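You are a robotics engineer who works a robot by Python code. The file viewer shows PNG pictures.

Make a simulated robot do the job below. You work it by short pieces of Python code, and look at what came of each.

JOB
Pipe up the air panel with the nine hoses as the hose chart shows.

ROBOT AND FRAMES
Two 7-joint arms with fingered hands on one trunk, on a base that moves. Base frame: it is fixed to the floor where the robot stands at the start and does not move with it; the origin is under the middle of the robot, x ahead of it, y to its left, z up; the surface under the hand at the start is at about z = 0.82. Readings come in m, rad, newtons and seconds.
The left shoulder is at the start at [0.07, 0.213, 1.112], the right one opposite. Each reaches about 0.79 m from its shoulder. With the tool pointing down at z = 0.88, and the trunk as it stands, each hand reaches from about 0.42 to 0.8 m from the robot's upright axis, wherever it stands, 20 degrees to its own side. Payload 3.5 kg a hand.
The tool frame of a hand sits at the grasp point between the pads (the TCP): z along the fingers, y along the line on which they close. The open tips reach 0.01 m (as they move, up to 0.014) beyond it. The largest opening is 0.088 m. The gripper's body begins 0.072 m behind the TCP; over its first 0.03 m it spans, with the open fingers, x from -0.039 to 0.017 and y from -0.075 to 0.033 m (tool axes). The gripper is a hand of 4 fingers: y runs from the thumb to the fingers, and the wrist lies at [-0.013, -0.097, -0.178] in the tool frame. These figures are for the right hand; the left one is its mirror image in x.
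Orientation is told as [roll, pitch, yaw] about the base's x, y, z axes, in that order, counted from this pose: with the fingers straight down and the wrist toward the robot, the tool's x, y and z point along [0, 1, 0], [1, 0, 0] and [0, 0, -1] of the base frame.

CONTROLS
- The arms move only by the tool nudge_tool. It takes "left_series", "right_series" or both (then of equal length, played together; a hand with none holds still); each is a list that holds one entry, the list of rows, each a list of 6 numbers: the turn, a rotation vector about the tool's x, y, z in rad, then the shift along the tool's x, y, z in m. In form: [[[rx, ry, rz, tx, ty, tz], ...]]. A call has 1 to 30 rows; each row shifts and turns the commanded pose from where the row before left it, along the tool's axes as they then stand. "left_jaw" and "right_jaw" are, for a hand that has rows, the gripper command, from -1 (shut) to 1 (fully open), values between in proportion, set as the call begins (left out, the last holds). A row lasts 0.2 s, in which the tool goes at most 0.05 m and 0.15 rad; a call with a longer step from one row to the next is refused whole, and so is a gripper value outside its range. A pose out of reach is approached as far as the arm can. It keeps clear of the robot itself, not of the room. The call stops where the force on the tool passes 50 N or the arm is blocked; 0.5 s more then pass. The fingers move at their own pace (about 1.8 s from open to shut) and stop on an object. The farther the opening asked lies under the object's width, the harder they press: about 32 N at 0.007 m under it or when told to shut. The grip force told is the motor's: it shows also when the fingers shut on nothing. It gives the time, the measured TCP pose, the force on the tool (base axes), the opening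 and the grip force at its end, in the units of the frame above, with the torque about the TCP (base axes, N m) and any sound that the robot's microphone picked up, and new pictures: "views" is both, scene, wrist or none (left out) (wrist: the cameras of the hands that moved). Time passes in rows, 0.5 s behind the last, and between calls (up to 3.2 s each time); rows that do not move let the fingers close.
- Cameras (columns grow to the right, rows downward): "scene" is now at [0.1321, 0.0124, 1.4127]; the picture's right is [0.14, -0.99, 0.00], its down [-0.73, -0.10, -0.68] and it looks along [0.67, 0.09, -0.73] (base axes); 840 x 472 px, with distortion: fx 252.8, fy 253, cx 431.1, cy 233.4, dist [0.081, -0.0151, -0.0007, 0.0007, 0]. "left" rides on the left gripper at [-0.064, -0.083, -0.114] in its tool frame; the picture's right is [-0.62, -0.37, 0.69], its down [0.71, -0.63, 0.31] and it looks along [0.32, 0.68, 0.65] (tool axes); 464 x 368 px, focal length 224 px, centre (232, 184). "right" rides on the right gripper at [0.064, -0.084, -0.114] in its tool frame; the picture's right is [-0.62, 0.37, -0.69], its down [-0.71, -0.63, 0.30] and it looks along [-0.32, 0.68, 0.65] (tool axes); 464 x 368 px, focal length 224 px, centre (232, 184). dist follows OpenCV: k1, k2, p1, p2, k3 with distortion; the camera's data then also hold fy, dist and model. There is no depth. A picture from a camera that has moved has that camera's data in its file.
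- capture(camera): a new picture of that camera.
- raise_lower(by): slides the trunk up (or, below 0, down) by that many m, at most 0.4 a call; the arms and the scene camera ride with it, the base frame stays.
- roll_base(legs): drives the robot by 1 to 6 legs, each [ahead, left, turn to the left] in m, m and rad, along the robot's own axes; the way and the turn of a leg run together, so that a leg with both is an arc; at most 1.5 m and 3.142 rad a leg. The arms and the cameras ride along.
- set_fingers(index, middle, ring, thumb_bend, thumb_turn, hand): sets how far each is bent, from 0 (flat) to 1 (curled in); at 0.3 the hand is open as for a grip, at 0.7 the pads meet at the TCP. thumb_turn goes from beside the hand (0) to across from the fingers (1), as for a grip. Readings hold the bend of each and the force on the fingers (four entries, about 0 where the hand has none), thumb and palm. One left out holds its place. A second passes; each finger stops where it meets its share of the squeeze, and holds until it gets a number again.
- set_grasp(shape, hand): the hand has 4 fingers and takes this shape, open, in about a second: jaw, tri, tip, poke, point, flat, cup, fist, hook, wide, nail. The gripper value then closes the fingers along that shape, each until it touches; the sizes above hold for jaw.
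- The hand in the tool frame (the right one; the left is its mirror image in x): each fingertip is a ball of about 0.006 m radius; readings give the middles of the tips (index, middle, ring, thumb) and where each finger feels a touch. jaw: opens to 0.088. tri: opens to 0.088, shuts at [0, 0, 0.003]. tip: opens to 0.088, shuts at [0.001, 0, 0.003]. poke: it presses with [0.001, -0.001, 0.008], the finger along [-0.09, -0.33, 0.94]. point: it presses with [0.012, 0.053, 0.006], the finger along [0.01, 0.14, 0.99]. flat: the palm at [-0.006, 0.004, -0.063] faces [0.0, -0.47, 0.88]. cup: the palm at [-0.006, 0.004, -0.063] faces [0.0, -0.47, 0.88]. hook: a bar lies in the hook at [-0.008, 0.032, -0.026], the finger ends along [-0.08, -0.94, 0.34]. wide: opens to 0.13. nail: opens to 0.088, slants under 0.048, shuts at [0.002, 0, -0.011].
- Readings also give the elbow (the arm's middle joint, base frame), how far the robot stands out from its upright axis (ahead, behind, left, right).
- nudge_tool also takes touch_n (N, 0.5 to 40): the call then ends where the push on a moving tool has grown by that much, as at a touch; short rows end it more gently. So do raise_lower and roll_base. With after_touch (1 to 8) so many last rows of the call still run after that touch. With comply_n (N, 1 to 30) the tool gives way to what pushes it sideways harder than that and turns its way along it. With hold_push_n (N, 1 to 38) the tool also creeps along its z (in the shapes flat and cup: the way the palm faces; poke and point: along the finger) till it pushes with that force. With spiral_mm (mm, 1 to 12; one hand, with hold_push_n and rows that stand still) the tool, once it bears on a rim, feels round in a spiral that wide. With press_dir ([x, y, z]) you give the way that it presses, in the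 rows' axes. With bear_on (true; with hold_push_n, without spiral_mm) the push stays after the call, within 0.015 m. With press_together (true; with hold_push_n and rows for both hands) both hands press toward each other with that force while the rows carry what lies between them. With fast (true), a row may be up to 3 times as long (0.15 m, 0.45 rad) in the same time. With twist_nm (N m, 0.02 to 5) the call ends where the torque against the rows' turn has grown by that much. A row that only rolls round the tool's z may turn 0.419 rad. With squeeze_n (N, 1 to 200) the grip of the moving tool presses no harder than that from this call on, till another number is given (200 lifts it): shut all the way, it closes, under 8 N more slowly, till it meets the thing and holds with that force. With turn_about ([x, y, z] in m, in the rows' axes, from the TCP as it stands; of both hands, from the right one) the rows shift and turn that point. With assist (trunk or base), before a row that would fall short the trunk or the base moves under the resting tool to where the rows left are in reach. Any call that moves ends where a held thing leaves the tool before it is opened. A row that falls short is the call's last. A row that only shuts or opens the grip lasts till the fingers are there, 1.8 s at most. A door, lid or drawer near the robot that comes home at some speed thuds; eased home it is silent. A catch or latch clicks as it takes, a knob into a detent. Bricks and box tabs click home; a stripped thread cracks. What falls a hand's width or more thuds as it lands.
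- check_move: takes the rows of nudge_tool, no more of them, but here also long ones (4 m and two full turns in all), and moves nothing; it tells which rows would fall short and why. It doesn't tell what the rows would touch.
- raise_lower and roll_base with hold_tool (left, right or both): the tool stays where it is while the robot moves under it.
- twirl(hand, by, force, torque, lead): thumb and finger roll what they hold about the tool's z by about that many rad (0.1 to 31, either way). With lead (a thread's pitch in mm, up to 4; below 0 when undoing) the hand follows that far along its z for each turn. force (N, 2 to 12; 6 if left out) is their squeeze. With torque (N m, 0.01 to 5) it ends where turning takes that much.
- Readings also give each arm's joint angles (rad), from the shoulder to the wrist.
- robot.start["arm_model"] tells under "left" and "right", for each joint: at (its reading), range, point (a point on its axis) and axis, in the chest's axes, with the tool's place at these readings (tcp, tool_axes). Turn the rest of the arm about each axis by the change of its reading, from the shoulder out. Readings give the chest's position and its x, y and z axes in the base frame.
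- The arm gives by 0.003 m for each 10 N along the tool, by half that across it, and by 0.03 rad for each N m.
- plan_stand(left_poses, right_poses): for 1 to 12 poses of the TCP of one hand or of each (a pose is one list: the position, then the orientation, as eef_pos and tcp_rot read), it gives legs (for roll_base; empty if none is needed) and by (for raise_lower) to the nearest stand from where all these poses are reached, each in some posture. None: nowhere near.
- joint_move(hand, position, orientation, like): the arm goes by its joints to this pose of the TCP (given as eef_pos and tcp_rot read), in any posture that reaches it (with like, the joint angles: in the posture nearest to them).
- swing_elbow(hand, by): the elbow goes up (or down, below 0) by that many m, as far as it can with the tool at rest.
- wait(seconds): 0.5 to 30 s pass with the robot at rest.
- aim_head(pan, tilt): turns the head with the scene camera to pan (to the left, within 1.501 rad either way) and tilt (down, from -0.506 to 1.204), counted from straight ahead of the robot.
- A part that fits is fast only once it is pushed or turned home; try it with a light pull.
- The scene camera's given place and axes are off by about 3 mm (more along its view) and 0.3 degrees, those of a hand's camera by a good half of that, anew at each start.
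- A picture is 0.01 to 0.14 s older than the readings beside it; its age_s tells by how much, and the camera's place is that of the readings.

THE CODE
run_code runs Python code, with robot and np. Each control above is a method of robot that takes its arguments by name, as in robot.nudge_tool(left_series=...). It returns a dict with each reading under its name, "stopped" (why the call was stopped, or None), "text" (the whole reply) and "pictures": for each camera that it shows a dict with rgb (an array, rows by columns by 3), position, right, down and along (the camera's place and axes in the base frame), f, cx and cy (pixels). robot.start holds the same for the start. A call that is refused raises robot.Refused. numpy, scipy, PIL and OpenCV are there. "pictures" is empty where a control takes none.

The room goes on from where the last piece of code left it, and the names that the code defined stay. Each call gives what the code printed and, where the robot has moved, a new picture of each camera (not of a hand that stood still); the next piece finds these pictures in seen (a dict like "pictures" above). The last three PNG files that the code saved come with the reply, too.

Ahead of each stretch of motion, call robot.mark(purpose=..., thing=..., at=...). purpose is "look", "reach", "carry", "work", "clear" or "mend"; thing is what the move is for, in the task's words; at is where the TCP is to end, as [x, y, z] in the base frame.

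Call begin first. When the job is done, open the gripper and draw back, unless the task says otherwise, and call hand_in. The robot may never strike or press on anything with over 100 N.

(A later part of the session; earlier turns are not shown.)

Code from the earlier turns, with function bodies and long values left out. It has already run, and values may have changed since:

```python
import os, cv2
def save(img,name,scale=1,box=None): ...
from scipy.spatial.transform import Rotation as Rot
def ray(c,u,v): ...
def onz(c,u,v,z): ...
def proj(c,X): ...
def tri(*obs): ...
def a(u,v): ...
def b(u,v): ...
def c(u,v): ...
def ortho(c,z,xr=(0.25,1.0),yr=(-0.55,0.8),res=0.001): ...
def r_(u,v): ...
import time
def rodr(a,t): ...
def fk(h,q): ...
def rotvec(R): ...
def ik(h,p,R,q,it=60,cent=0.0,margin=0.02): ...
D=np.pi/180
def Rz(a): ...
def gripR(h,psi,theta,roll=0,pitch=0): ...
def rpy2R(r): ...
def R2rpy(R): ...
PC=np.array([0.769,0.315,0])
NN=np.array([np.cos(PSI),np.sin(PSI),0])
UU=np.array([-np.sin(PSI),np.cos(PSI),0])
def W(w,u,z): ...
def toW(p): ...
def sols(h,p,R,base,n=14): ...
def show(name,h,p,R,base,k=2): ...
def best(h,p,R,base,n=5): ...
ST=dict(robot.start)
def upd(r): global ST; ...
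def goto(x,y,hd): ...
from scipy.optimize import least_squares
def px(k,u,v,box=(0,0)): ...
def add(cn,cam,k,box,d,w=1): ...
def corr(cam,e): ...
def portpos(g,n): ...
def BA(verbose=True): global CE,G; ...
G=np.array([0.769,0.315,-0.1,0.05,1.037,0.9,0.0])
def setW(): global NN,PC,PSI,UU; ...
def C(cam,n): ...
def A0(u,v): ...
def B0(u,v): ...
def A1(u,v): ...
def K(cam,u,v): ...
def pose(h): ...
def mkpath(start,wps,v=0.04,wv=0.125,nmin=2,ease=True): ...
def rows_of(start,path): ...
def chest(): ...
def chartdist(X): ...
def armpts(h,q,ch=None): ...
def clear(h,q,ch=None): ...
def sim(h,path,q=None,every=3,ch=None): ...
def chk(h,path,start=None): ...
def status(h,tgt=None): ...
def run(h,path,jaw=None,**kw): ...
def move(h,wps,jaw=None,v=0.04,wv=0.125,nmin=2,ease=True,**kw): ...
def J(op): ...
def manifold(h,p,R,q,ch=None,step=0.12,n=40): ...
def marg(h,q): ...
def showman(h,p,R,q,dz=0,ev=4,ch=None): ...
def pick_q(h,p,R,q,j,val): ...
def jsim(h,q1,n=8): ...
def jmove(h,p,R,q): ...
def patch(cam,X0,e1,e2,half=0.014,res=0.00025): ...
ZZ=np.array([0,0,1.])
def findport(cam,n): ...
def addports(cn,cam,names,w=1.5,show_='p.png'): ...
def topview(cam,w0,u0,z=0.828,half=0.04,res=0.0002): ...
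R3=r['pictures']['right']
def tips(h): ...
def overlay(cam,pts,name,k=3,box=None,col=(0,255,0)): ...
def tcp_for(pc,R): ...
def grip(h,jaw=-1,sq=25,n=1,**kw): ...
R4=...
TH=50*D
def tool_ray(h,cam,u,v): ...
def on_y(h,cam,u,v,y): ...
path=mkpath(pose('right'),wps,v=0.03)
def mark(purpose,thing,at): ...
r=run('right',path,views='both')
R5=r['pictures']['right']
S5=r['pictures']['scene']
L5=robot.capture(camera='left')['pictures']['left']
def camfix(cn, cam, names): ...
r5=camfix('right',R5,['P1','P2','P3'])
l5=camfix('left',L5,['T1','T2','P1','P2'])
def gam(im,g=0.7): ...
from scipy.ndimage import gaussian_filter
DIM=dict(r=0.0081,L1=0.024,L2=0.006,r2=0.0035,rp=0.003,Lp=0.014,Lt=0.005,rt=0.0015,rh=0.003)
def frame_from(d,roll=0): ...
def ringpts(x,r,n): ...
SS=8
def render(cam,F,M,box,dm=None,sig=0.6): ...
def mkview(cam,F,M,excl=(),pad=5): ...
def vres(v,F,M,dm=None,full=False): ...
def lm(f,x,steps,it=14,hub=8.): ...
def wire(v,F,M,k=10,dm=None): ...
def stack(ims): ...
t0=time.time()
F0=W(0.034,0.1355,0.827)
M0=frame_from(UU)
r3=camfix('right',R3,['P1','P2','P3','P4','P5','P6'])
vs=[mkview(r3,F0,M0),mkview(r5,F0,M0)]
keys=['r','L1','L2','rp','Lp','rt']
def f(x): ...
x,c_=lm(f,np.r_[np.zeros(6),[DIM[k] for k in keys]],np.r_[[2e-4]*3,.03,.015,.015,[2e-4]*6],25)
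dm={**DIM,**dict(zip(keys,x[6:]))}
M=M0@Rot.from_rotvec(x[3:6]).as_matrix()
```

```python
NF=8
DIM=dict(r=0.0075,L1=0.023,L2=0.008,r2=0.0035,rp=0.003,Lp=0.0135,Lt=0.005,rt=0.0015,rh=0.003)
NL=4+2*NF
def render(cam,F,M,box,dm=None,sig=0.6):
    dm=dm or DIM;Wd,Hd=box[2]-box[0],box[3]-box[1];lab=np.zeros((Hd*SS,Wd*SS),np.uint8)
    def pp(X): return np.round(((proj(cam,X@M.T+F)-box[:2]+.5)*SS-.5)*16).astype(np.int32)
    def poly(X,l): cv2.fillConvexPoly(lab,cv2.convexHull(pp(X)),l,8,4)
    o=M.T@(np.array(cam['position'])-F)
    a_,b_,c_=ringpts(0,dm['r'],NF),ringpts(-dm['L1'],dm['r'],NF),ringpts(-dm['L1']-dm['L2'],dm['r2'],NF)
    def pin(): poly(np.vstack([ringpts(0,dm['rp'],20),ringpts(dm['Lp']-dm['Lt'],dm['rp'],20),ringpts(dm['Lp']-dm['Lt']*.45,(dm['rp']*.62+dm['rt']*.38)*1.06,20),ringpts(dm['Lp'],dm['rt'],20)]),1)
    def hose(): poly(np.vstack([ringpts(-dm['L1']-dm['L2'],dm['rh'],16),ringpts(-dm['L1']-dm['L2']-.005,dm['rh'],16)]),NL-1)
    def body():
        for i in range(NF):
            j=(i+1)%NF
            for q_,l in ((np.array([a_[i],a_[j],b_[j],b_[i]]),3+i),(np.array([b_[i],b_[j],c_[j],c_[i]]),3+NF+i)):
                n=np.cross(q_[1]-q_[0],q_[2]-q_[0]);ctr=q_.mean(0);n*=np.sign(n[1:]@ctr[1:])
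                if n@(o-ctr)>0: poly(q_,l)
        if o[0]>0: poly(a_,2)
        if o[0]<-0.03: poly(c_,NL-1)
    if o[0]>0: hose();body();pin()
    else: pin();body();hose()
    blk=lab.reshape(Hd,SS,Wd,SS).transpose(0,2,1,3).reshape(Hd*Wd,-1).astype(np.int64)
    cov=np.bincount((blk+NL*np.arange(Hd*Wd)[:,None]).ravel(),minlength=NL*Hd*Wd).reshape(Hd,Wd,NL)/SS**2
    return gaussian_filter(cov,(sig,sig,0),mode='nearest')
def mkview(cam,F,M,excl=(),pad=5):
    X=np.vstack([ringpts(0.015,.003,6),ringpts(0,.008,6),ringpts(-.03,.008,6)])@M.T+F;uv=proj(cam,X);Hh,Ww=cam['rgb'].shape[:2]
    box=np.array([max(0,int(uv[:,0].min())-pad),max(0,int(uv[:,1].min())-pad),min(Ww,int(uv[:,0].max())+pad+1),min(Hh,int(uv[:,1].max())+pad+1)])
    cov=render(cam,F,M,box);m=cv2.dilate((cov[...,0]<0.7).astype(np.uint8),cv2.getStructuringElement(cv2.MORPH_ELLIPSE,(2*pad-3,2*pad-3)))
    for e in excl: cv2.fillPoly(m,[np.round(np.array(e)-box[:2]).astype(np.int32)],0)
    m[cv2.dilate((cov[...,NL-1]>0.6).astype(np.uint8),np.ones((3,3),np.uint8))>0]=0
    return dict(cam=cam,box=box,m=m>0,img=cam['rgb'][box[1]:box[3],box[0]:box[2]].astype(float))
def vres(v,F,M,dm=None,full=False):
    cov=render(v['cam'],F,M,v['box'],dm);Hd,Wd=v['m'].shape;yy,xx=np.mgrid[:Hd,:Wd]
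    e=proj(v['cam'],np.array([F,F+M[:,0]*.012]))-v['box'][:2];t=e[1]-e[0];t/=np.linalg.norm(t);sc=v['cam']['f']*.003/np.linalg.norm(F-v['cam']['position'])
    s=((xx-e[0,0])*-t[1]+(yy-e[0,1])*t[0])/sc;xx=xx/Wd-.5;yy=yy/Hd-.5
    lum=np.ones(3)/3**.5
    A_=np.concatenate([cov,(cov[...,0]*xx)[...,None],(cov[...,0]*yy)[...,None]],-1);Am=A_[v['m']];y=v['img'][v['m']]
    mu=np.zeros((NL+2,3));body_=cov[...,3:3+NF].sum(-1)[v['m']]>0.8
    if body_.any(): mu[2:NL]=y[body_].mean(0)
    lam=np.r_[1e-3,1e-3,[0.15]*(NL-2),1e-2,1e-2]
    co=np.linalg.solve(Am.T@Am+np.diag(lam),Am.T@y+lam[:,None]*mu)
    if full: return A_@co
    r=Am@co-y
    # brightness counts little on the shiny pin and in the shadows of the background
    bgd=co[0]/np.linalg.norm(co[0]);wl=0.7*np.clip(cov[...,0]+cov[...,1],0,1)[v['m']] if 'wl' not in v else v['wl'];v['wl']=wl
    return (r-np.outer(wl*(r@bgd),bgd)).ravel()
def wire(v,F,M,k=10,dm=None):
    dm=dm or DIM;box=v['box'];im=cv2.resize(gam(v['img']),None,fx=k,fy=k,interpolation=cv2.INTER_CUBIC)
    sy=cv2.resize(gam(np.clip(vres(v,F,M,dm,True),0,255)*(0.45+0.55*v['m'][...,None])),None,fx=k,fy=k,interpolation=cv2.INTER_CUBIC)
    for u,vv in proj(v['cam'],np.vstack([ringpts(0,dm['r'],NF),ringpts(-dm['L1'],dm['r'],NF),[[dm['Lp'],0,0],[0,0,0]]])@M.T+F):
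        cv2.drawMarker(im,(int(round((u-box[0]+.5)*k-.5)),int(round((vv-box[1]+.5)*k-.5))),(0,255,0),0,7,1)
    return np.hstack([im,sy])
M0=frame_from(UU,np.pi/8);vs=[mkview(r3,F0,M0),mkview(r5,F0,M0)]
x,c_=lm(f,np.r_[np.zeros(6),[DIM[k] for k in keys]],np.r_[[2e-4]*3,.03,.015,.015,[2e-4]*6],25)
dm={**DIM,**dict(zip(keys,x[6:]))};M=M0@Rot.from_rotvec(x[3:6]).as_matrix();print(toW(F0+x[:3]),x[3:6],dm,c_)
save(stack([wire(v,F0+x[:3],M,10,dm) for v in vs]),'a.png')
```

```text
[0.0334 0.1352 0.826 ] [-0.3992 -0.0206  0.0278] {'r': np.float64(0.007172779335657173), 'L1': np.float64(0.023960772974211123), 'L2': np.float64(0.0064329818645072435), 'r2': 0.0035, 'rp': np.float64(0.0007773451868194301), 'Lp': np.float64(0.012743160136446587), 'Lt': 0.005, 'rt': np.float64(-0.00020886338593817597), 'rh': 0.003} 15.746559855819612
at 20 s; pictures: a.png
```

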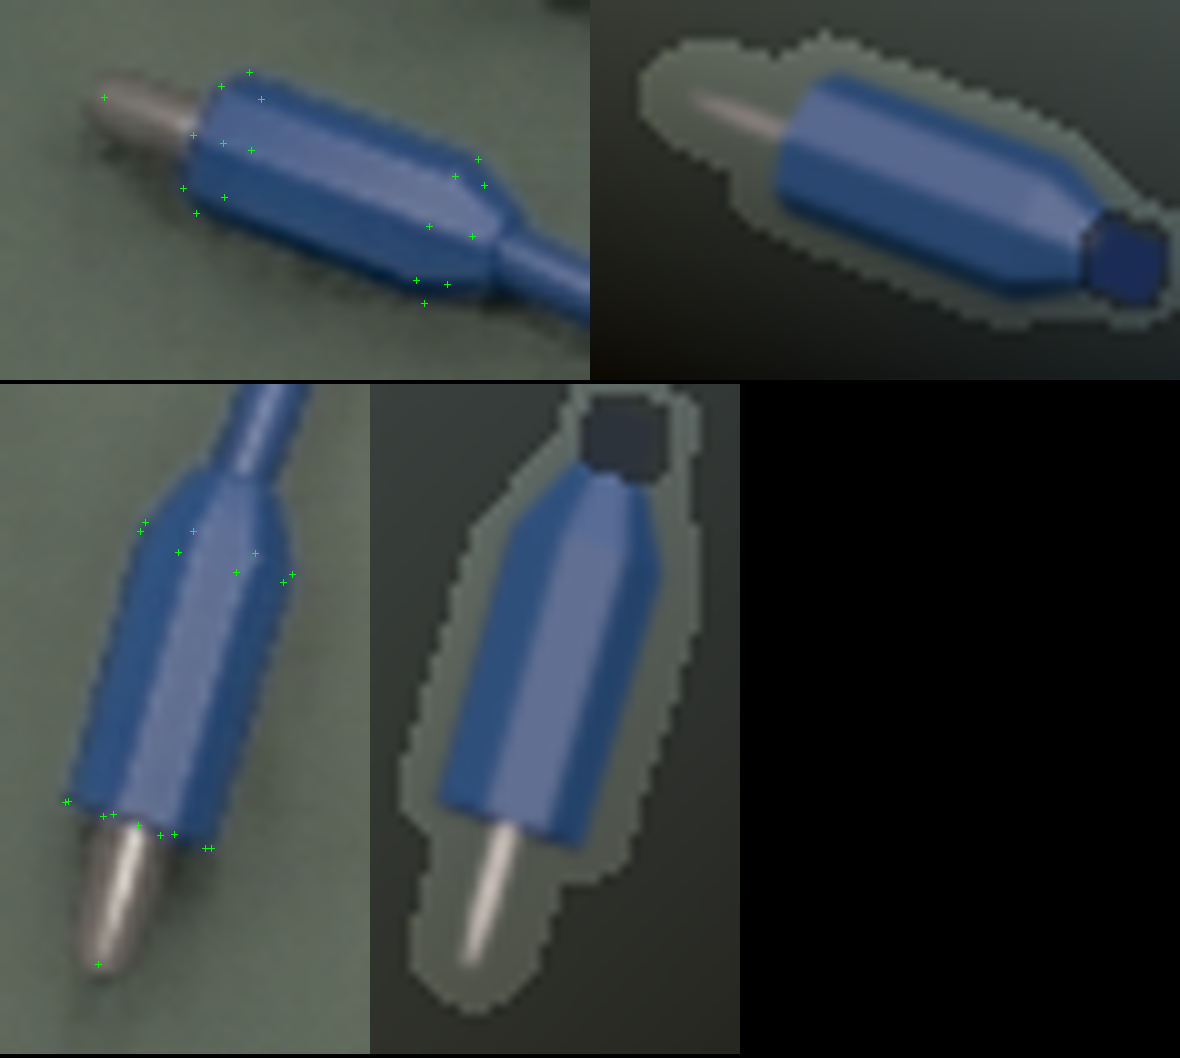

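```python
DIM.update(r=0.0073,L1=0.024,L2=0.0065,rp=0.003,Lp=0.0135)
def vres(v,F,M,dm=None,full=False):
    cov=render(v['cam'],F,M,v['box'],dm);Hd,Wd=v['m'].shape;yy,xx=np.mgrid[:Hd,:Wd]
    e=proj(v['cam'],np.array([F,F+M[:,0]*.012]))-v['box'][:2];t=e[1]-e[0];ln=np.linalg.norm(t);t/=ln;sc=v['cam']['f']*.003/np.linalg.norm(F-v['cam']['position'])
    s=((xx-e[0,0])*-t[1]+(yy-e[0,1])*t[0])/sc;al=((xx-e[0,0])*t[0]+(yy-e[0,1])*t[1])/ln;xx=xx/Wd-.5;yy=yy/Hd-.5
    ex=[cov[...,0]*xx,cov[...,0]*yy]
    if sc>2.5: ex+=[cov[...,1]*np.exp(-((s-c_)/.3)**2) for c_ in (-.35,0,.35)]+[cov[...,1]*np.exp(-(s/.45)**2)*(al-.5)]
    A_=np.concatenate([cov,np.stack(ex,-1)],-1);Am=A_[v['m']];y=v['img'][v['m']]
    mu=np.zeros((A_.shape[-1],3));body_=cov[...,3:3+NF].sum(-1)[v['m']]>0.8
    if body_.any(): mu[2:NL]=y[body_].mean(0)
    lam=np.r_[1e-3,1e-3,[0.15]*(NL-2),[1e-2]*len(ex)]
    co=np.linalg.solve(Am.T@Am+np.diag(lam),Am.T@y+lam[:,None]*mu)
    if full: return A_@co
    r=Am@co-y
    bgd=co[0]/np.linalg.norm(co[0]);wl=0.6*np.clip(cov[...,0]+cov[...,1],0,1)[v['m']] if 'wl' not in v else v['wl'];v['wl']=wl
    return (r-np.outer(wl*(r@bgd),bgd)).ravel()
def zp(k,box,pts): return [px(k,u,v,box) for u,v in pts]
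THUMB_R=zp(14,(168,195),[(395,450),(450,405),(520,385),(590,385),(650,360),(720,375),(780,425),(900,425),(1000,440),(1100,300),(1400,300),(1400,900),(350,900),(350,560)])
INDEX_R=zp(14,(168,195),[(590,215),(700,80),(1200,0),(1200,250),(900,330),(830,345),(720,290),(620,245)])
def flipx(P_): return [(463-u,v) for u,v in P_]
def held_prior(h):
    t=np.array(ST[h+'_fingertips']);return (t[0]+t[3])/2
def fit_held(h,cam,extra=(),theta=None,s0=0.015,excl=(),name='a.png',yaw_sd=6.,rolls=(0,.2,.4,.6)):
    p,R=pose(h);th=theta or TH;sg=1 if h=='right' else -1;ex=[THUMB_R,INDEX_R] if h=='right' else [flipx(THUMB_R),flipx(INDEX_R)]
    # tool pose as this (corrected) camera frame implies it
    c0=C(cam['raw'],h);Mc=lambda c_:np.stack([c_['right'],c_['down'],c_['along']],1);dR=Mc(cam)@Mc(c0).T;R=dR@R;p=cam['position']+dR@(p-c0['position'])
    mid=p+R@held_prior(h);d0=R@np.array([sg*np.sin(th),0,np.cos(th)]);y0=R[:,1];M00=np.stack([d0,y0,np.cross(d0,y0)],1)
    def unp(x): M=M00@Rot.from_rotvec([0,x[4],x[5]]).as_matrix()@rodr(np.array([1.,0,0]),x[3]);return mid+M00@np.array([0,x[1],x[2]])+M[:,0]*x[0],M
    def mk(x): F,M=unp(x);return [mkview(cam,F,M,list(ex)+list(excl),6)]+[mkview(c_,F,M,e_,4) for c_,e_ in extra]
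    def ff(vs): return lambda x:np.concatenate([vres(v,*unp(x)) for v in vs]+[8*np.array([x[1]/.0003,x[2]/.002,x[5]/(yaw_sd*D)])])
    st=np.r_[[2e-4]*3,.04,.015,.015];x=np.r_[s0,0,0,0,0,0.]
    vs=mk(x);x,c_=lm(ff(vs),x,st*2.5,8,hub=30);vs=mk(x);out=[]
    for ro in rolls:
        x1=x.copy();x1[3]=ro;out.append(lm(ff(vs),x1,st,14))
    x,c_=min(out,key=lambda o:o[1]);F,M=unp(x)
    print('fit s,y,n mm',np.round(x[:3]*1000,1),'roll,pitch,yaw deg',np.round(x[3:]/D,1),'cost',[round(o[1],1) for o in out],'yaws',[round(o[0][5]/D,1) for o in out])
    print('  tip W',toW(F+M[:,0]*DIM['Lp']),'dir(w,u,z)',toW(PC+M[:,0]))
    if name: save(stack([wire(v,F,M,9 if i==0 else 16) for i,v in enumerate(vs)]),name)
    return dict(F=R.T@(F-p),d=R.T@M[:,0],p=p,R=R)
r5['raw']=R5
t0=time.time()
h1=fit_held('right',r5,name='a.png',yaw_sd=20)
h2=fit_held('right',r5,extra=[(l5,[zp(20,(420,100),[(790,545),(880,490),(1000,490),(1000,800),(790,800)])])],name='b.png',yaw_sd=20)
print(time.time()-t0)
print(toW(tri((r5,*px(14,116,192,(168,195))),(l5,*px(20,665,402,(420,100))))[0]))
```

```text
fit s,y,n mm [15.1 -0.1  2.2] roll,pitch,yaw deg [23.7  1.5  2.6] cost [np.float64(32.0), np.float64(31.7), np.float64(31.7), np.float64(31.4)] yaws [np.float64(6.7), np.float64(4.4), np.float64(5.0), np.float64(2.6)]
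  tip W [0.0446 0.2005 0.8859] dir(w,u,z) [-0.9988 -0.0456 -0.0204]
fit s,y,n mm [15.3  0.2  2.8] roll,pitch,yaw deg [24.  -0.2  3.8] cost [np.float64(34.1), np.float64(30.6), np.float64(30.6), np.float64(30.7)] yaws [np.float64(2.2), np.float64(3.8), np.float64(3.8), np.float64(3.3)]
  tip W [0.0445 0.2012 0.8844] dir(w,u,z) [-0.998  -0.0327 -0.0546]
4.432421445846558
[0.0431 0.2021 0.8854]
at 20 s; pictures: a.png, b.png
```

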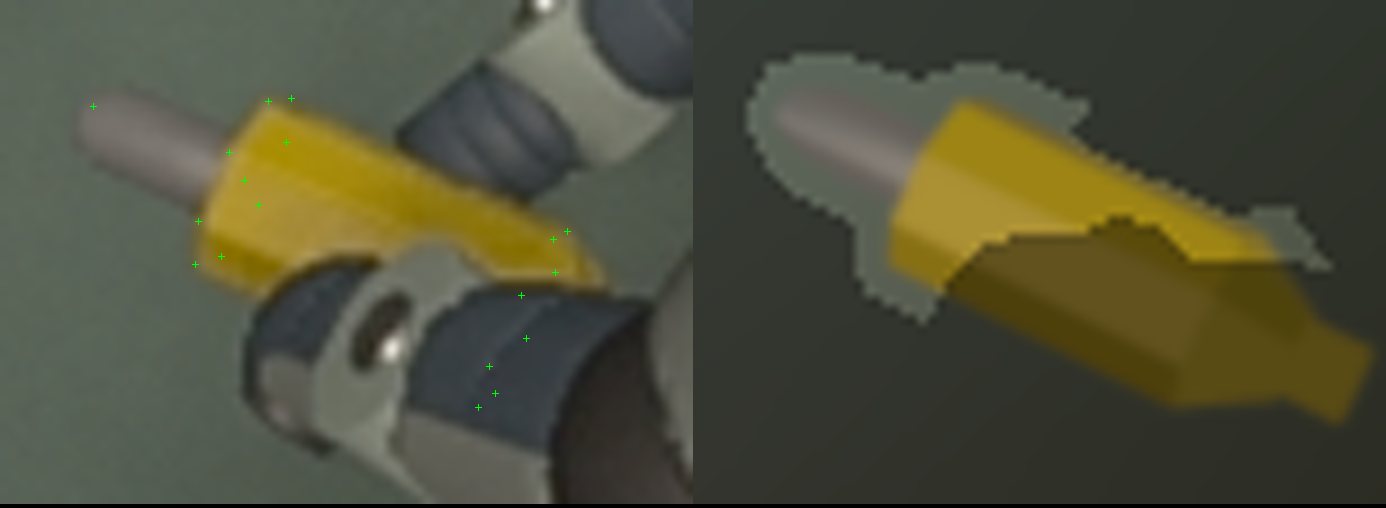

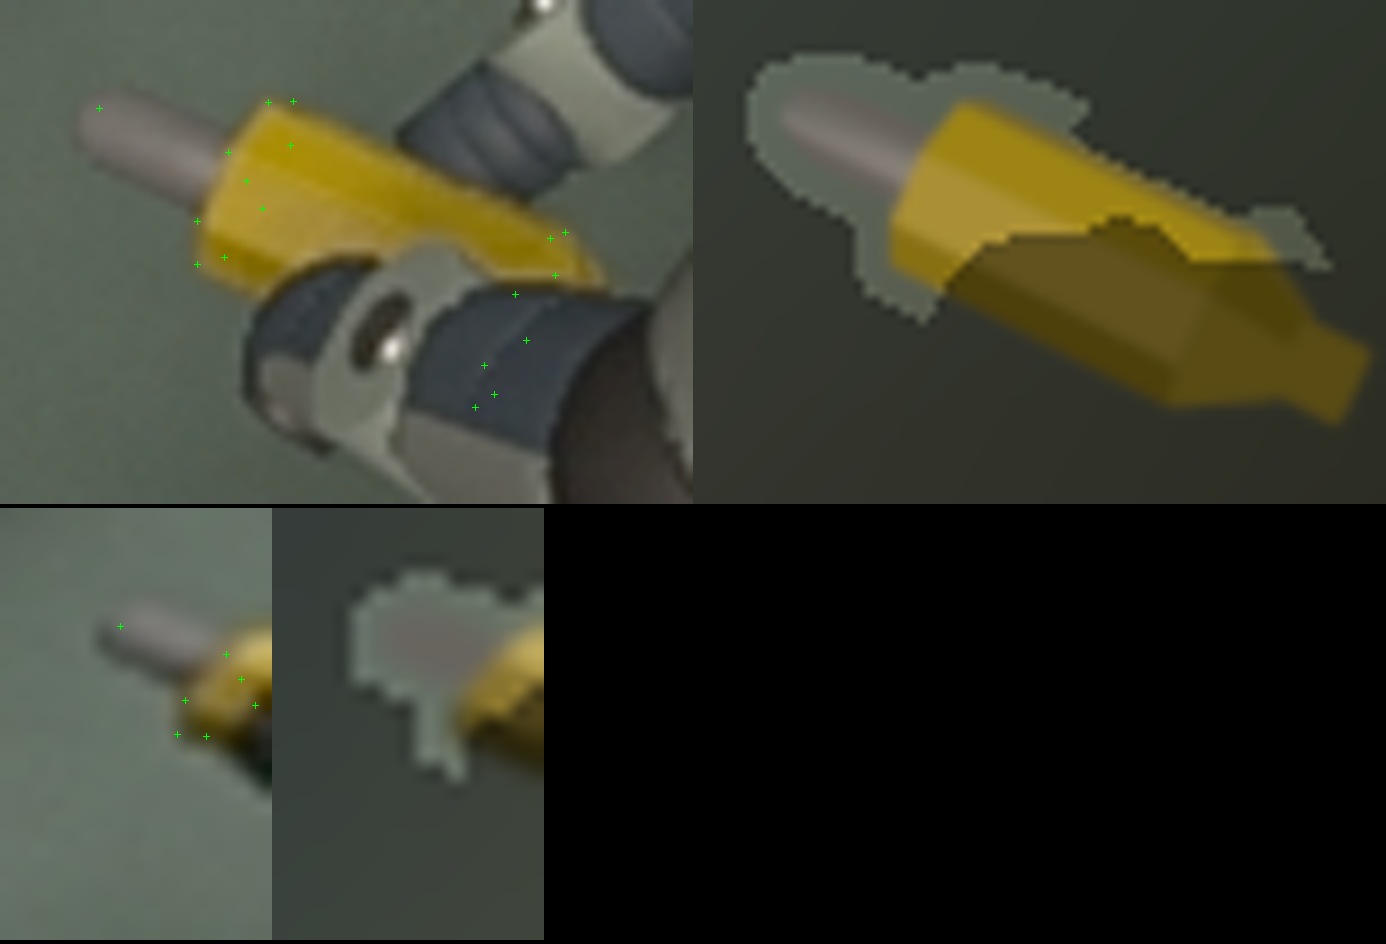

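```python
DIM['Lp']=0.0145
def align_rot(a_,b_):
    v=np.cross(a_,b_);s=np.linalg.norm(v);return np.eye(3) if s<1e-9 else rodr(v/s,np.arctan2(s,a_@b_))
def target_for(h,hp,port,gap,R=None):
    # pose (in reading terms) that puts the pin's tip `gap` before the port, along its axis
    p,Rr=pose(h);Rn=hp['R'] if R is None else R
    Rt=align_rot(Rn@hp['d'],NN)@Rn;tip=hp['F']+hp['d']*DIM['Lp'];pt=portpos(G,port)-gap*NN-Rt@tip
    return pt+(p-hp['p']),Rt@hp['R'].T@Rr
hp=dict(h2);hp['F']=(h1['F']+h2['F'])/2;hp['d']=(h1['d']+h2['d']);hp['d']/=np.linalg.norm(hp['d'])
tg=target_for('right',hp,'P1',0.004);print(toW(tg[0]),np.linalg.norm(rotvec(pose('right')[1].T@tg[1])))
r=move('right',[tg],v=0.012,views='wrist',touch_n=5)
R6=r['pictures']['right'];L6=robot.capture(camera='left')['pictures']['left']
overlay(C(R6,'right'),[portpos(G,'P1')],'c.png',3)
```

```text
[0.0359 0.1962 0.8898] 0.054208298242968134
right W[0.0356 0.1985 0.8889] F[0.3, 0.2, 0.0] w0.0058 grip25.5 stop=None err [-0.2  2.4 -0.9] 0.005 
   q [ 2.03 -0.04  0.87  1.62  0.66  0.17  2.18] elb [ 0.26 -0.05  1.23] chart [0.231, 0.231, 0.32, 0.333, 0.345] chestz 1.1112
at 22 s; pictures: scene, right, c.png
```

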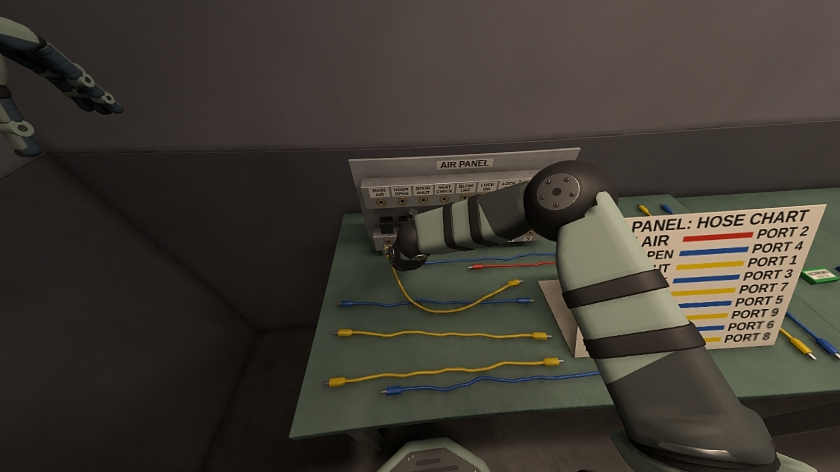

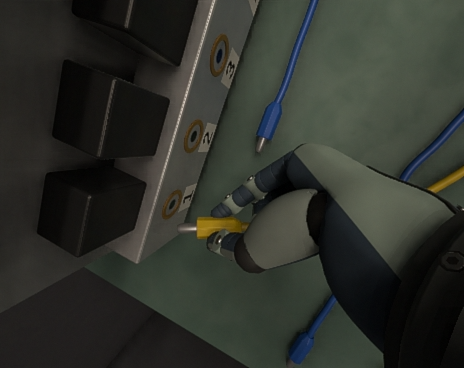

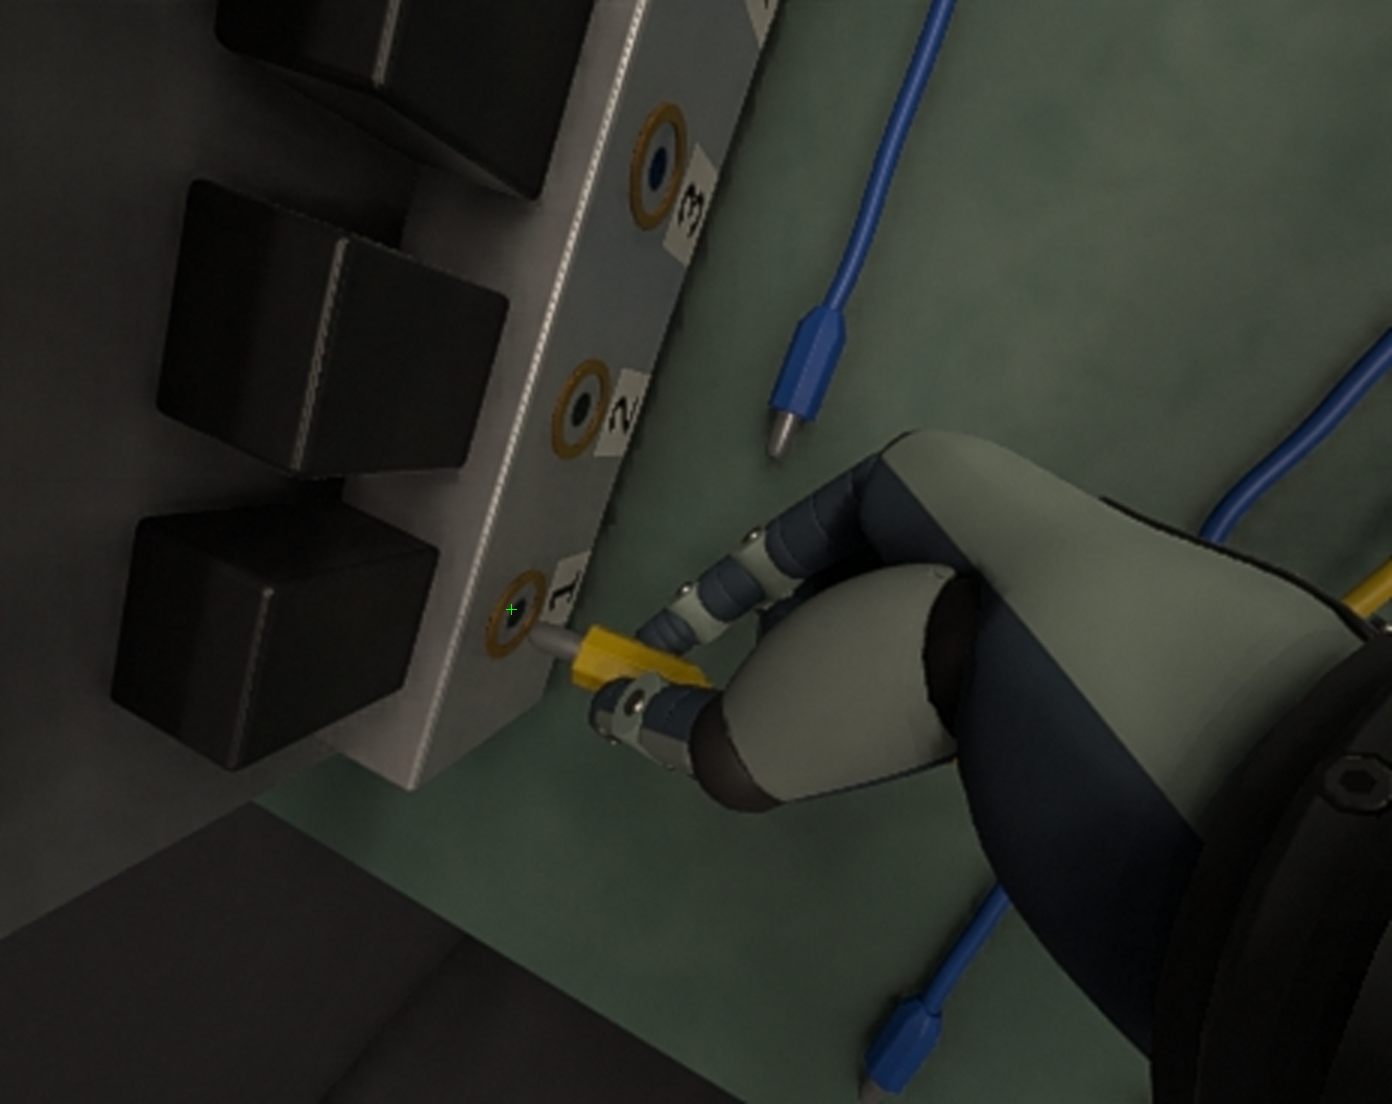

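```python
CMD={'right':(pose('right')[0]-(-0.0002*NN+0.0004*UU-0.0012*ZZ),pose('right')[1]),'left':pose('left')}
def resync(h): CMD[h]=pose(h)
def run(h,path,jaw=None,**kw):
    rows=rows_of(CMD[h],path)
    for i in range(0,len(rows),30):
        a_={h+'_series':[rows[i:i+30]]}
        if jaw is not None: a_[h+'_jaw']=float(jaw)
        r=upd(robot.nudge_tool(**a_,**kw))
        if r['stopped']: break
    p,R=pose(h)
    if r['stopped'] or 'hold_push_n' in kw or 'comply_n' in kw or np.linalg.norm(p-path[-1][0])>0.008: resync(h)
    elif np.linalg.norm(ST[h+'_contact_force'])>3: CMD[h]=path[-1]
    else: CMD[h]=(path[-1][0]+0.2*(p-path[-1][0]),path[-1][1]@Rot.from_rotvec(0.2*rotvec(path[-1][1].T@R)).as_matrix())
    status(h,path[-1]);return r
def plan(h,wps,v=0.04,wv=0.125,nmin=2,ease=True): return mkpath(CMD[h],wps,v,wv,nmin,ease)
def move(h,wps,jaw=None,v=0.04,wv=0.125,nmin=2,ease=True,**kw): return run(h,plan(h,wps,v,wv,nmin,ease),jaw,**kw)
def chk(h,path):
    r=robot.check_move(**{h+'_series':[rows_of(CMD[h],path)[:30]]});print(r['text'].split('\n'+h+' fingertips')[0][:700]);return r
def CF(cn,cam,names):
    c_=camfix(cn,cam,names) if names else C(cam,cn);c_['raw']=cam;return c_
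r6=CF('right',R6,['P2','P3']);l6=CF('left',L6,['T1','T2','P2'])
h1=fit_held('right',r6,name='a.png',yaw_sd=3,rolls=(.3,.45))
save(gam(L6['rgb']),'b.png',20,(420,100,464,135))
```

```text
camfix right [-0.8 -0.8 -0.5  1.1 -0.9 -0.5] [ 0.01 -0.   -0.07 -0.06]
camfix left [-0.  -0.1 -0.   0.2  0.9 -0.7] [ 0.01  0.07 -0.1  -0.05  0.11 -0.04]
fit s,y,n mm [12.9  0.  -0.2] roll,pitch,yaw deg [22.7 -1.6  2.2] cost [np.float64(36.6), np.float64(36.7)] yaws [np.float64(2.2), np.float64(2.4)]
  tip W [0.0055 0.2013 0.889 ] dir(w,u,z) [-0.999   0.0431 -0.0087]
at 22 s; pictures: a.png, b.png
```

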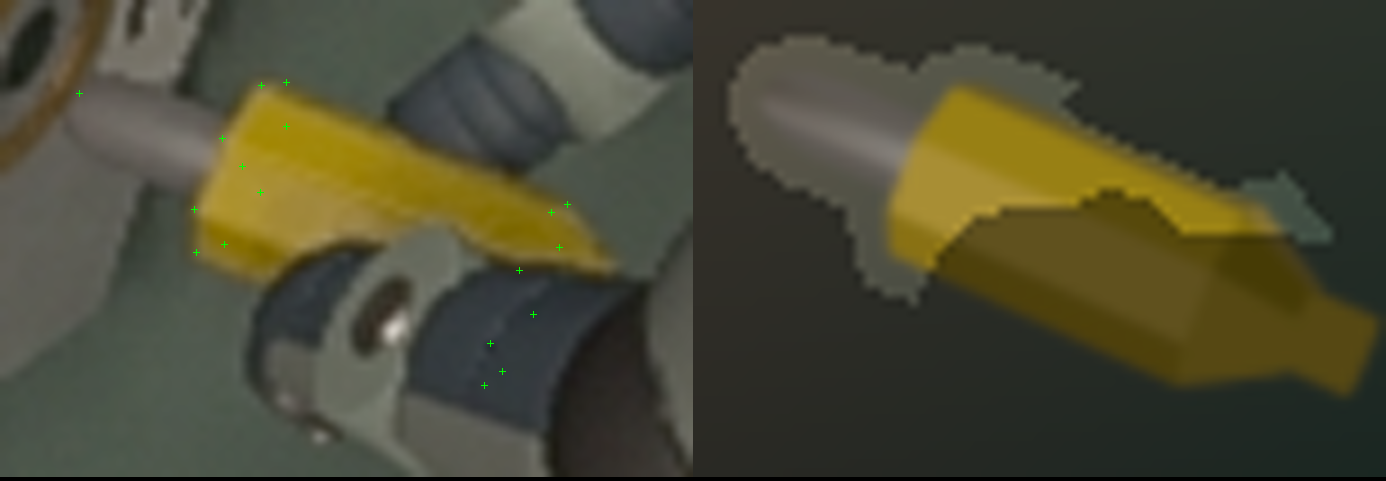

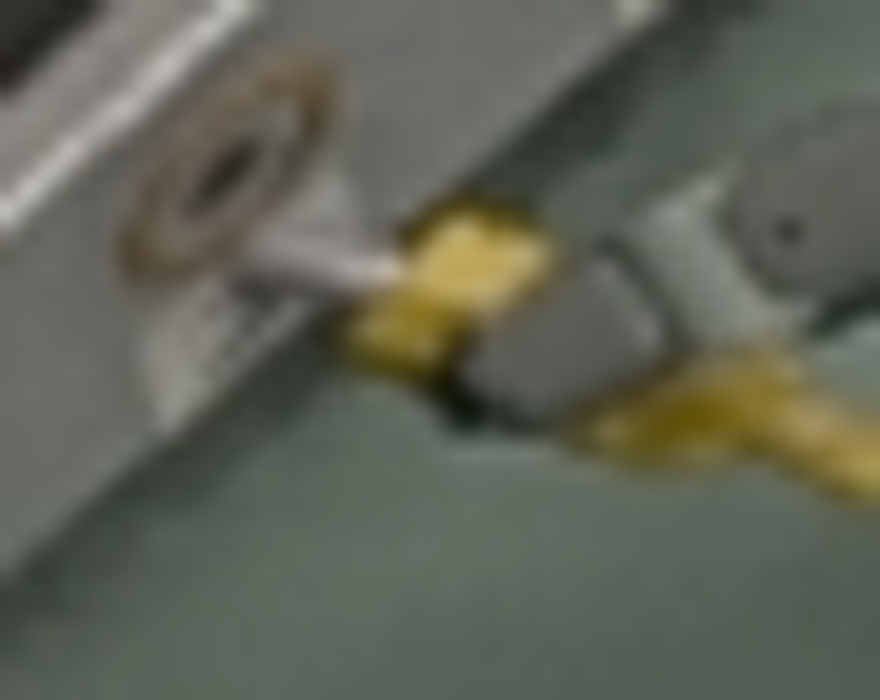

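```python
X,e=tri((r6,*px(3,531,631)),(l6,*px(20,238,250,(420,100))));print(toW(X),e)
X=h1['p']+h1['R']@h1['F'];d_=h1['R']@h1['d']
im1=overlay({**l6,'rgb':gam(l6['rgb'])},[portpos(G,'P1'),X,X+d_*DIM['Lp'],X-d_*.024,*tips('right')[[0,3]]],None,20,(420,100,464,135))
im2=overlay({**r6,'rgb':gam(r6['rgb'])},[portpos(G,'P1'),X,X+d_*DIM['Lp'],X-d_*.024,*tips('right')[[0,3]]],None,11,(160,188,240,250))
save(stack([im1,im2]),'a.png');print(ST['right_fingertips'],ST['right_touch'])
h2=fit_held('right',r6,extra=[(l6,[zp(20,(420,100),[(440,370),(580,250),(700,150),(900,150),(900,340),(700,340),(550,440),(450,440)]),zp(20,(420,100),[(0,0),(345,0),(345,500),(0,500)])])],name='b.png',yaw_sd=10,rolls=(.3,.45))
```

```text
[0.0041 0.2042 0.8848] [0.0006, 0.0006]
[[0.0, 0.009, 0.0035], [-0.0072, -0.0018, -0.0499], [-0.0213, -0.0031, -0.0552], [-0.0001, -0.0109, 0.0019]] [[0.0012, 0.0062, 0.0022], None, None, [0.0008, -0.0068, 0.0026]]
fit s,y,n mm [12.4 -0.9 -1.7] roll,pitch,yaw deg [23.3 -0.5  1.5] cost [np.float64(48.3), np.float64(48.3)] yaws [np.float64(2.4), np.float64(1.5)]
  tip W [0.006  0.2002 0.8912] dir(w,u,z) [-0.9993  0.0345  0.0112]
at 22 s; pictures: a.png, b.png
```

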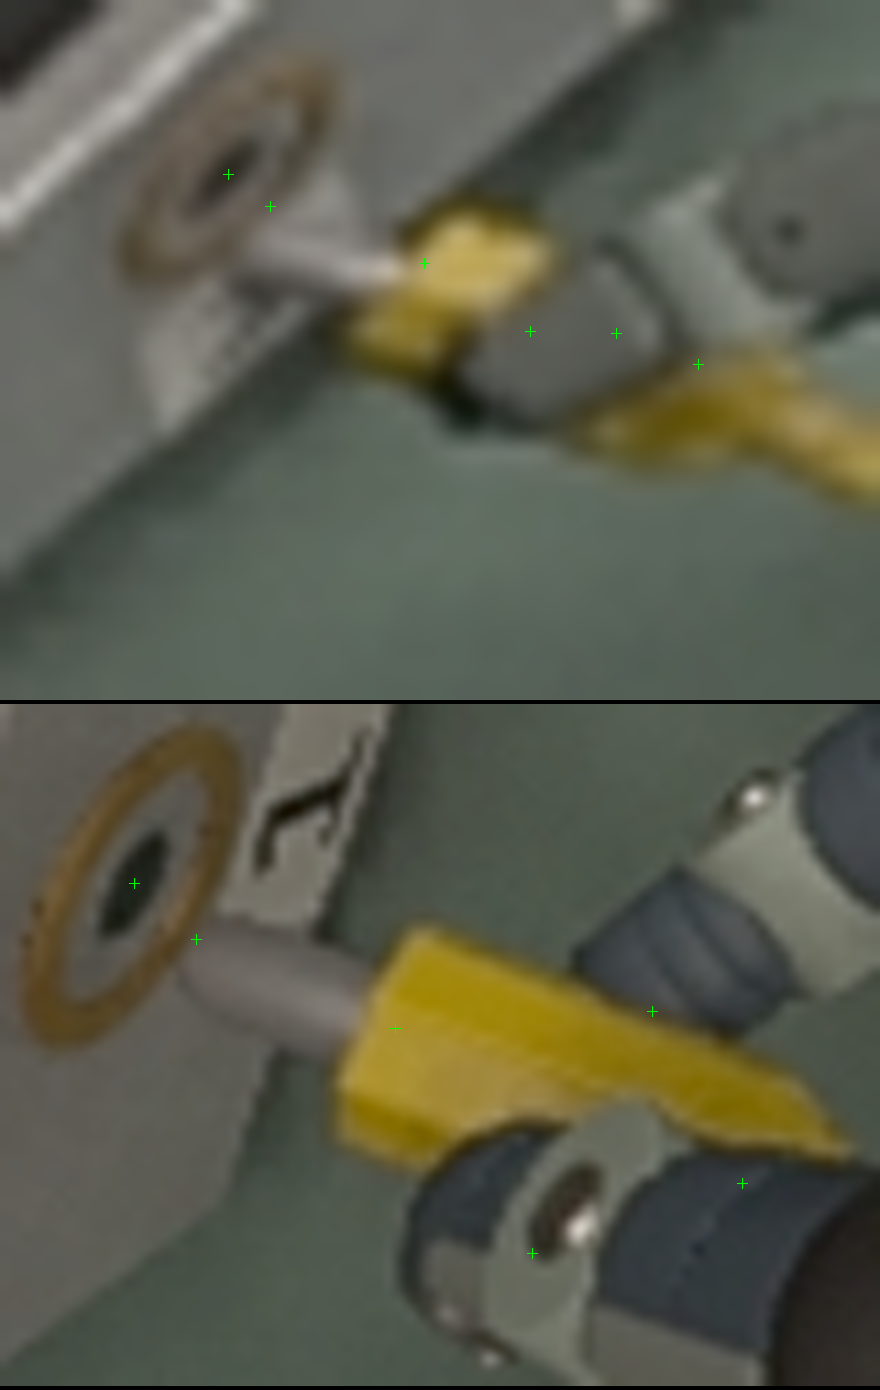

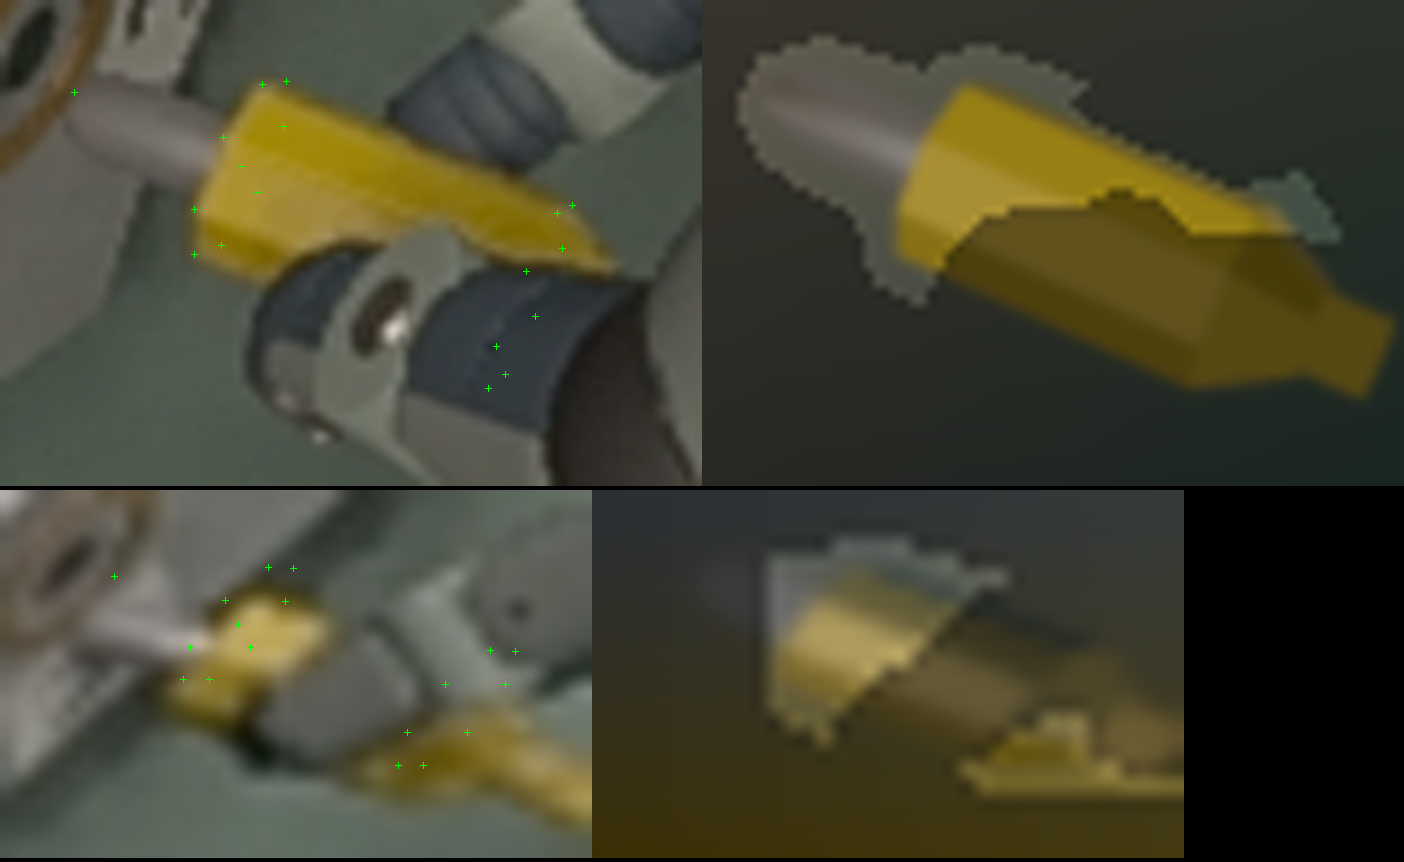

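```python
def shift(h,dw=0,du=0,dz=0,**kw):
    p,R=CMD[h];return move(h,[(p-dw*NN+du*UU+dz*ZZ,R)],**kw)
def press(h,force=18,sp=5,n=4,**kw):
    p0,R=pose(h);a_={h+'_series':[[[0.]*6]*n]}
    if sp: a_['spiral_mm']=sp
    r=upd(robot.nudge_tool(**a_,hold_push_n=force,press_dir=[float(x) for x in R.T@NN],views='wrist',**kw));resync(h);status(h)
    print('   moved mm',np.round((toW(pose(h)[0])-toW(p0))*1000,1),'t',r['time'],'meanF',r.get(h+'_mean force'))
    print('   extra:',[l for l in r['text'].split('\n') if not any(l.startswith(x) for x in ('left','right','time','trunk','robot x','stands','chest','head'))]);return r
mark('work','push yellow hose into port 1',W(.016,.196,.89))
shift('right',dw=-0.002,du=-0.0026,dz=0.001,v=0.003,touch_n=4)
r=press('right');R7=r['pictures']['right'];L7=robot.capture(camera='left')['pictures']['left']
save(stack([cv2.resize(gam(R7['rgb'][180:260,150:260]),None,fx=9,fy=9,interpolation=2),cv2.resize(gam(L7['rgb'][95:135,415:464]),None,fx=14,fy=14,interpolation=2)]),'a.png')
```

```text
right W[0.0356 0.1982 0.8893] F[0.1, -0.2, 0.8] w0.0014 grip0.0 stop=stopped in row 2 (right hand): the held thing left the tool; the commanded pose is now the measured one err [ 2.2  2.7 -1.8] 0.000 
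   q [ 2.03 -0.04  0.87  1.62  0.66  0.17  2.18] elb [ 0.27 -0.05  1.23] chart [0.232, 0.232, 0.32, 0.333, 0.346] chestz 1.1112
   >> stopped in row 2 (right hand): the held thing left the tool; the commanded pose is now the measured one
right W[0.0029 0.1954 0.8766] F[-7.8, -0.5, -4.6] w0.0001 grip24.6 stop=None 
   q [ 1.96 -0.06  0.83  1.45  0.61  0.1   2.08] elb [ 0.26 -0.04  1.21] chart [0.221, 0.221, 0.316, 0.335, 0.358] chestz 1.111
   moved mm [-32.7  -2.8 -12.7] t 28.0 meanF [-2.89, -0.69, -3.64]
   extra: ['the right tool went since the first touch: [0.0024, -0.0028, -0.0121]']
at 28 s; pictures: scene, right, a.png
```

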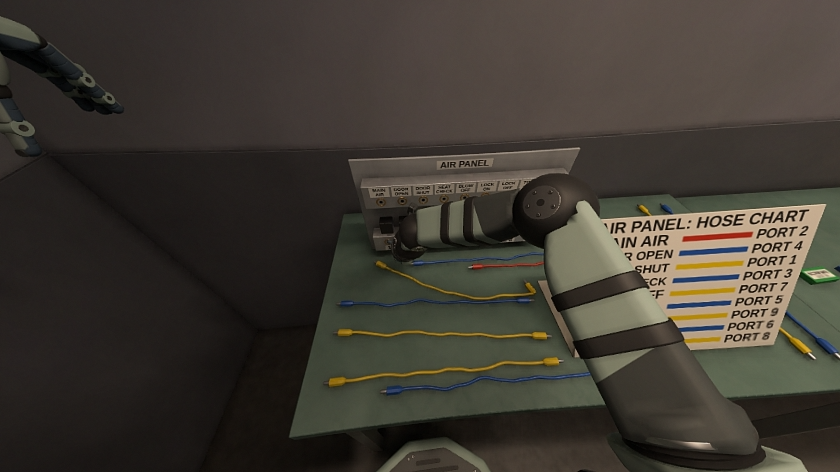

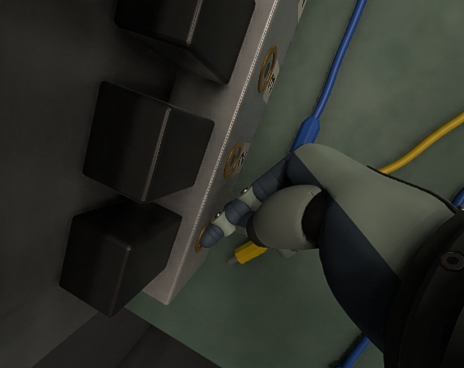

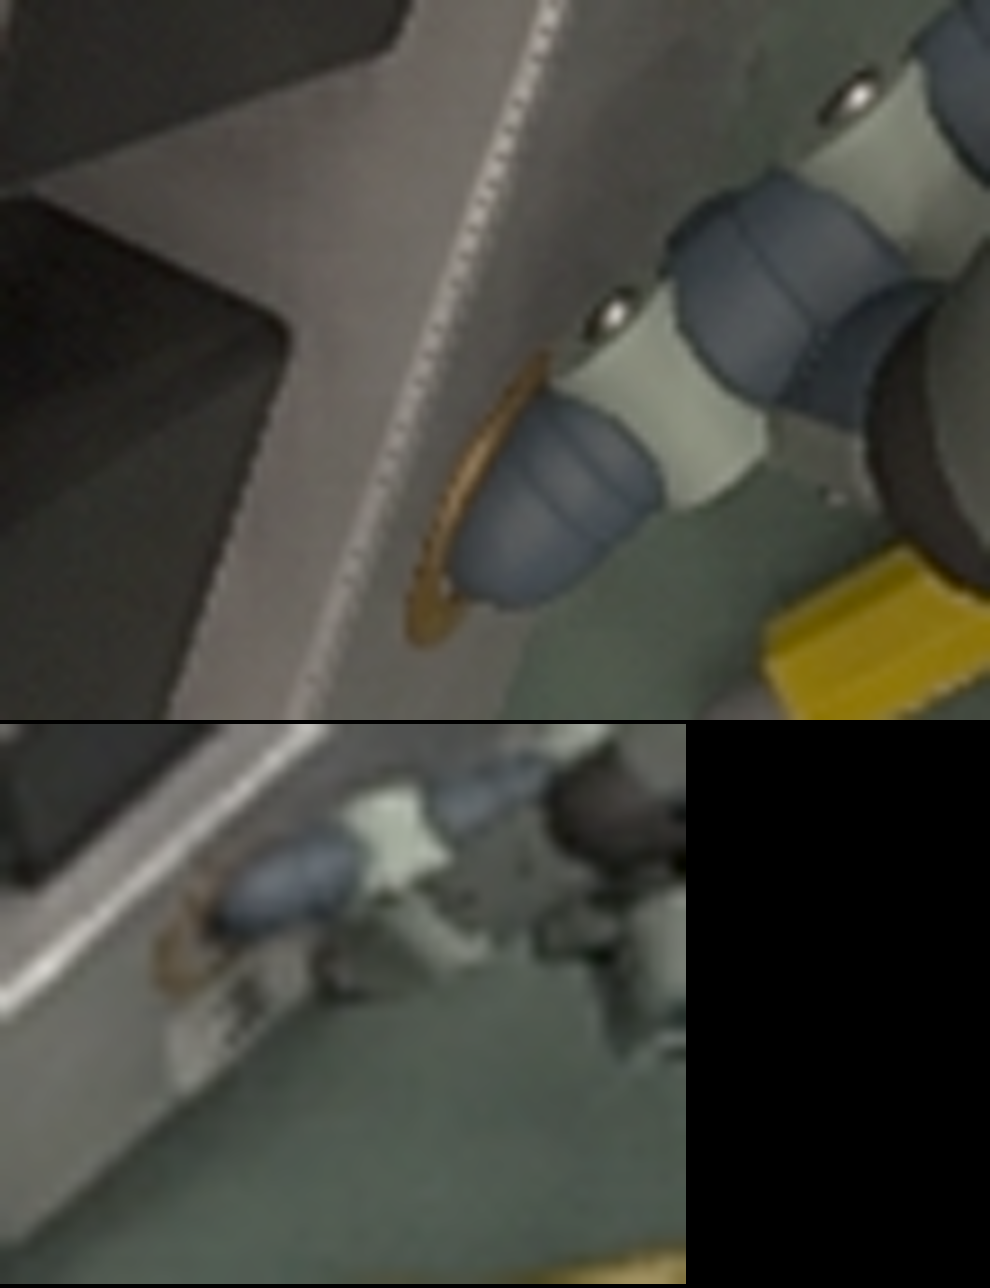

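```python
S7=seen['scene'];s7=C(S7,'scene');r7=C(R7,'right');l7=C(L7,'left')
def wmap(cam,z=0.827,wr=(-0.05,0.40),ur=(-0.35,0.40),res=0.0006):
    ws=np.arange(wr[0],wr[1],res);us=np.arange(ur[1],ur[0],-res);A_,B_=np.meshgrid(ws,us,indexing='ij')
    Pw=PC-A_.reshape(-1,1)*NN+B_.reshape(-1,1)*UU+z*ZZ;uv=proj(cam,Pw).astype(np.float32);uv[((Pw-cam['position'])@np.array(cam['along']))<0.02]=-10
    im=gam(cv2.remap(cam['rgb'],uv[:,0].reshape(A_.shape),uv[:,1].reshape(A_.shape),cv2.INTER_CUBIC),0.8).copy()
    st=0.05 if wr[1]-wr[0]>0.2 else 0.02
    for w in np.arange(np.ceil(wr[0]/st-1e-6)*st,wr[1],st):
        r_=int(round((w-wr[0])/res));cv2.putText(im,'%.2f'%w,(2,r_+4),0,0.42,(255,255,255),1)
        for u in np.arange(np.ceil(ur[0]/st-1e-6)*st,ur[1],st): cv2.drawMarker(im,(int(round((ur[1]-u)/res)),r_),(255,255,255),0,5,1)
    for u in np.arange(np.ceil(ur[0]/st-1e-6)*st,ur[1],st): cv2.putText(im,'%.2f'%u,(int(round((ur[1]-u)/res))-15,im.shape[0]-4),0,0.42,(255,255,255),1)
    return im
save(wmap(s7),'a.png');save(np.hstack([wmap(c_,wr=(-0.02,0.14),ur=(0.12,0.28),res=0.0003) for c_ in (r7,l7)]),'b.png')
save(stack([cv2.resize(gam(c_['rgb'][195:250,168:250]),None,fx=8,fy=8,interpolation=2) for c_ in (R4,R5,R6)]),'c.png')
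print(ST['right_fingertips'],ST['right_bend'])
```

```text
[[0.0056, -0.0171, -0.0059], [-0.0087, 0.0033, -0.0429], [-0.0209, -0.0038, -0.0549], [-0.0036, 0.0143, -0.0051]] [0.78, 0.94, 1.0, 0.86, 1.0]
at 28 s; pictures: a.png, b.png, c.png
```

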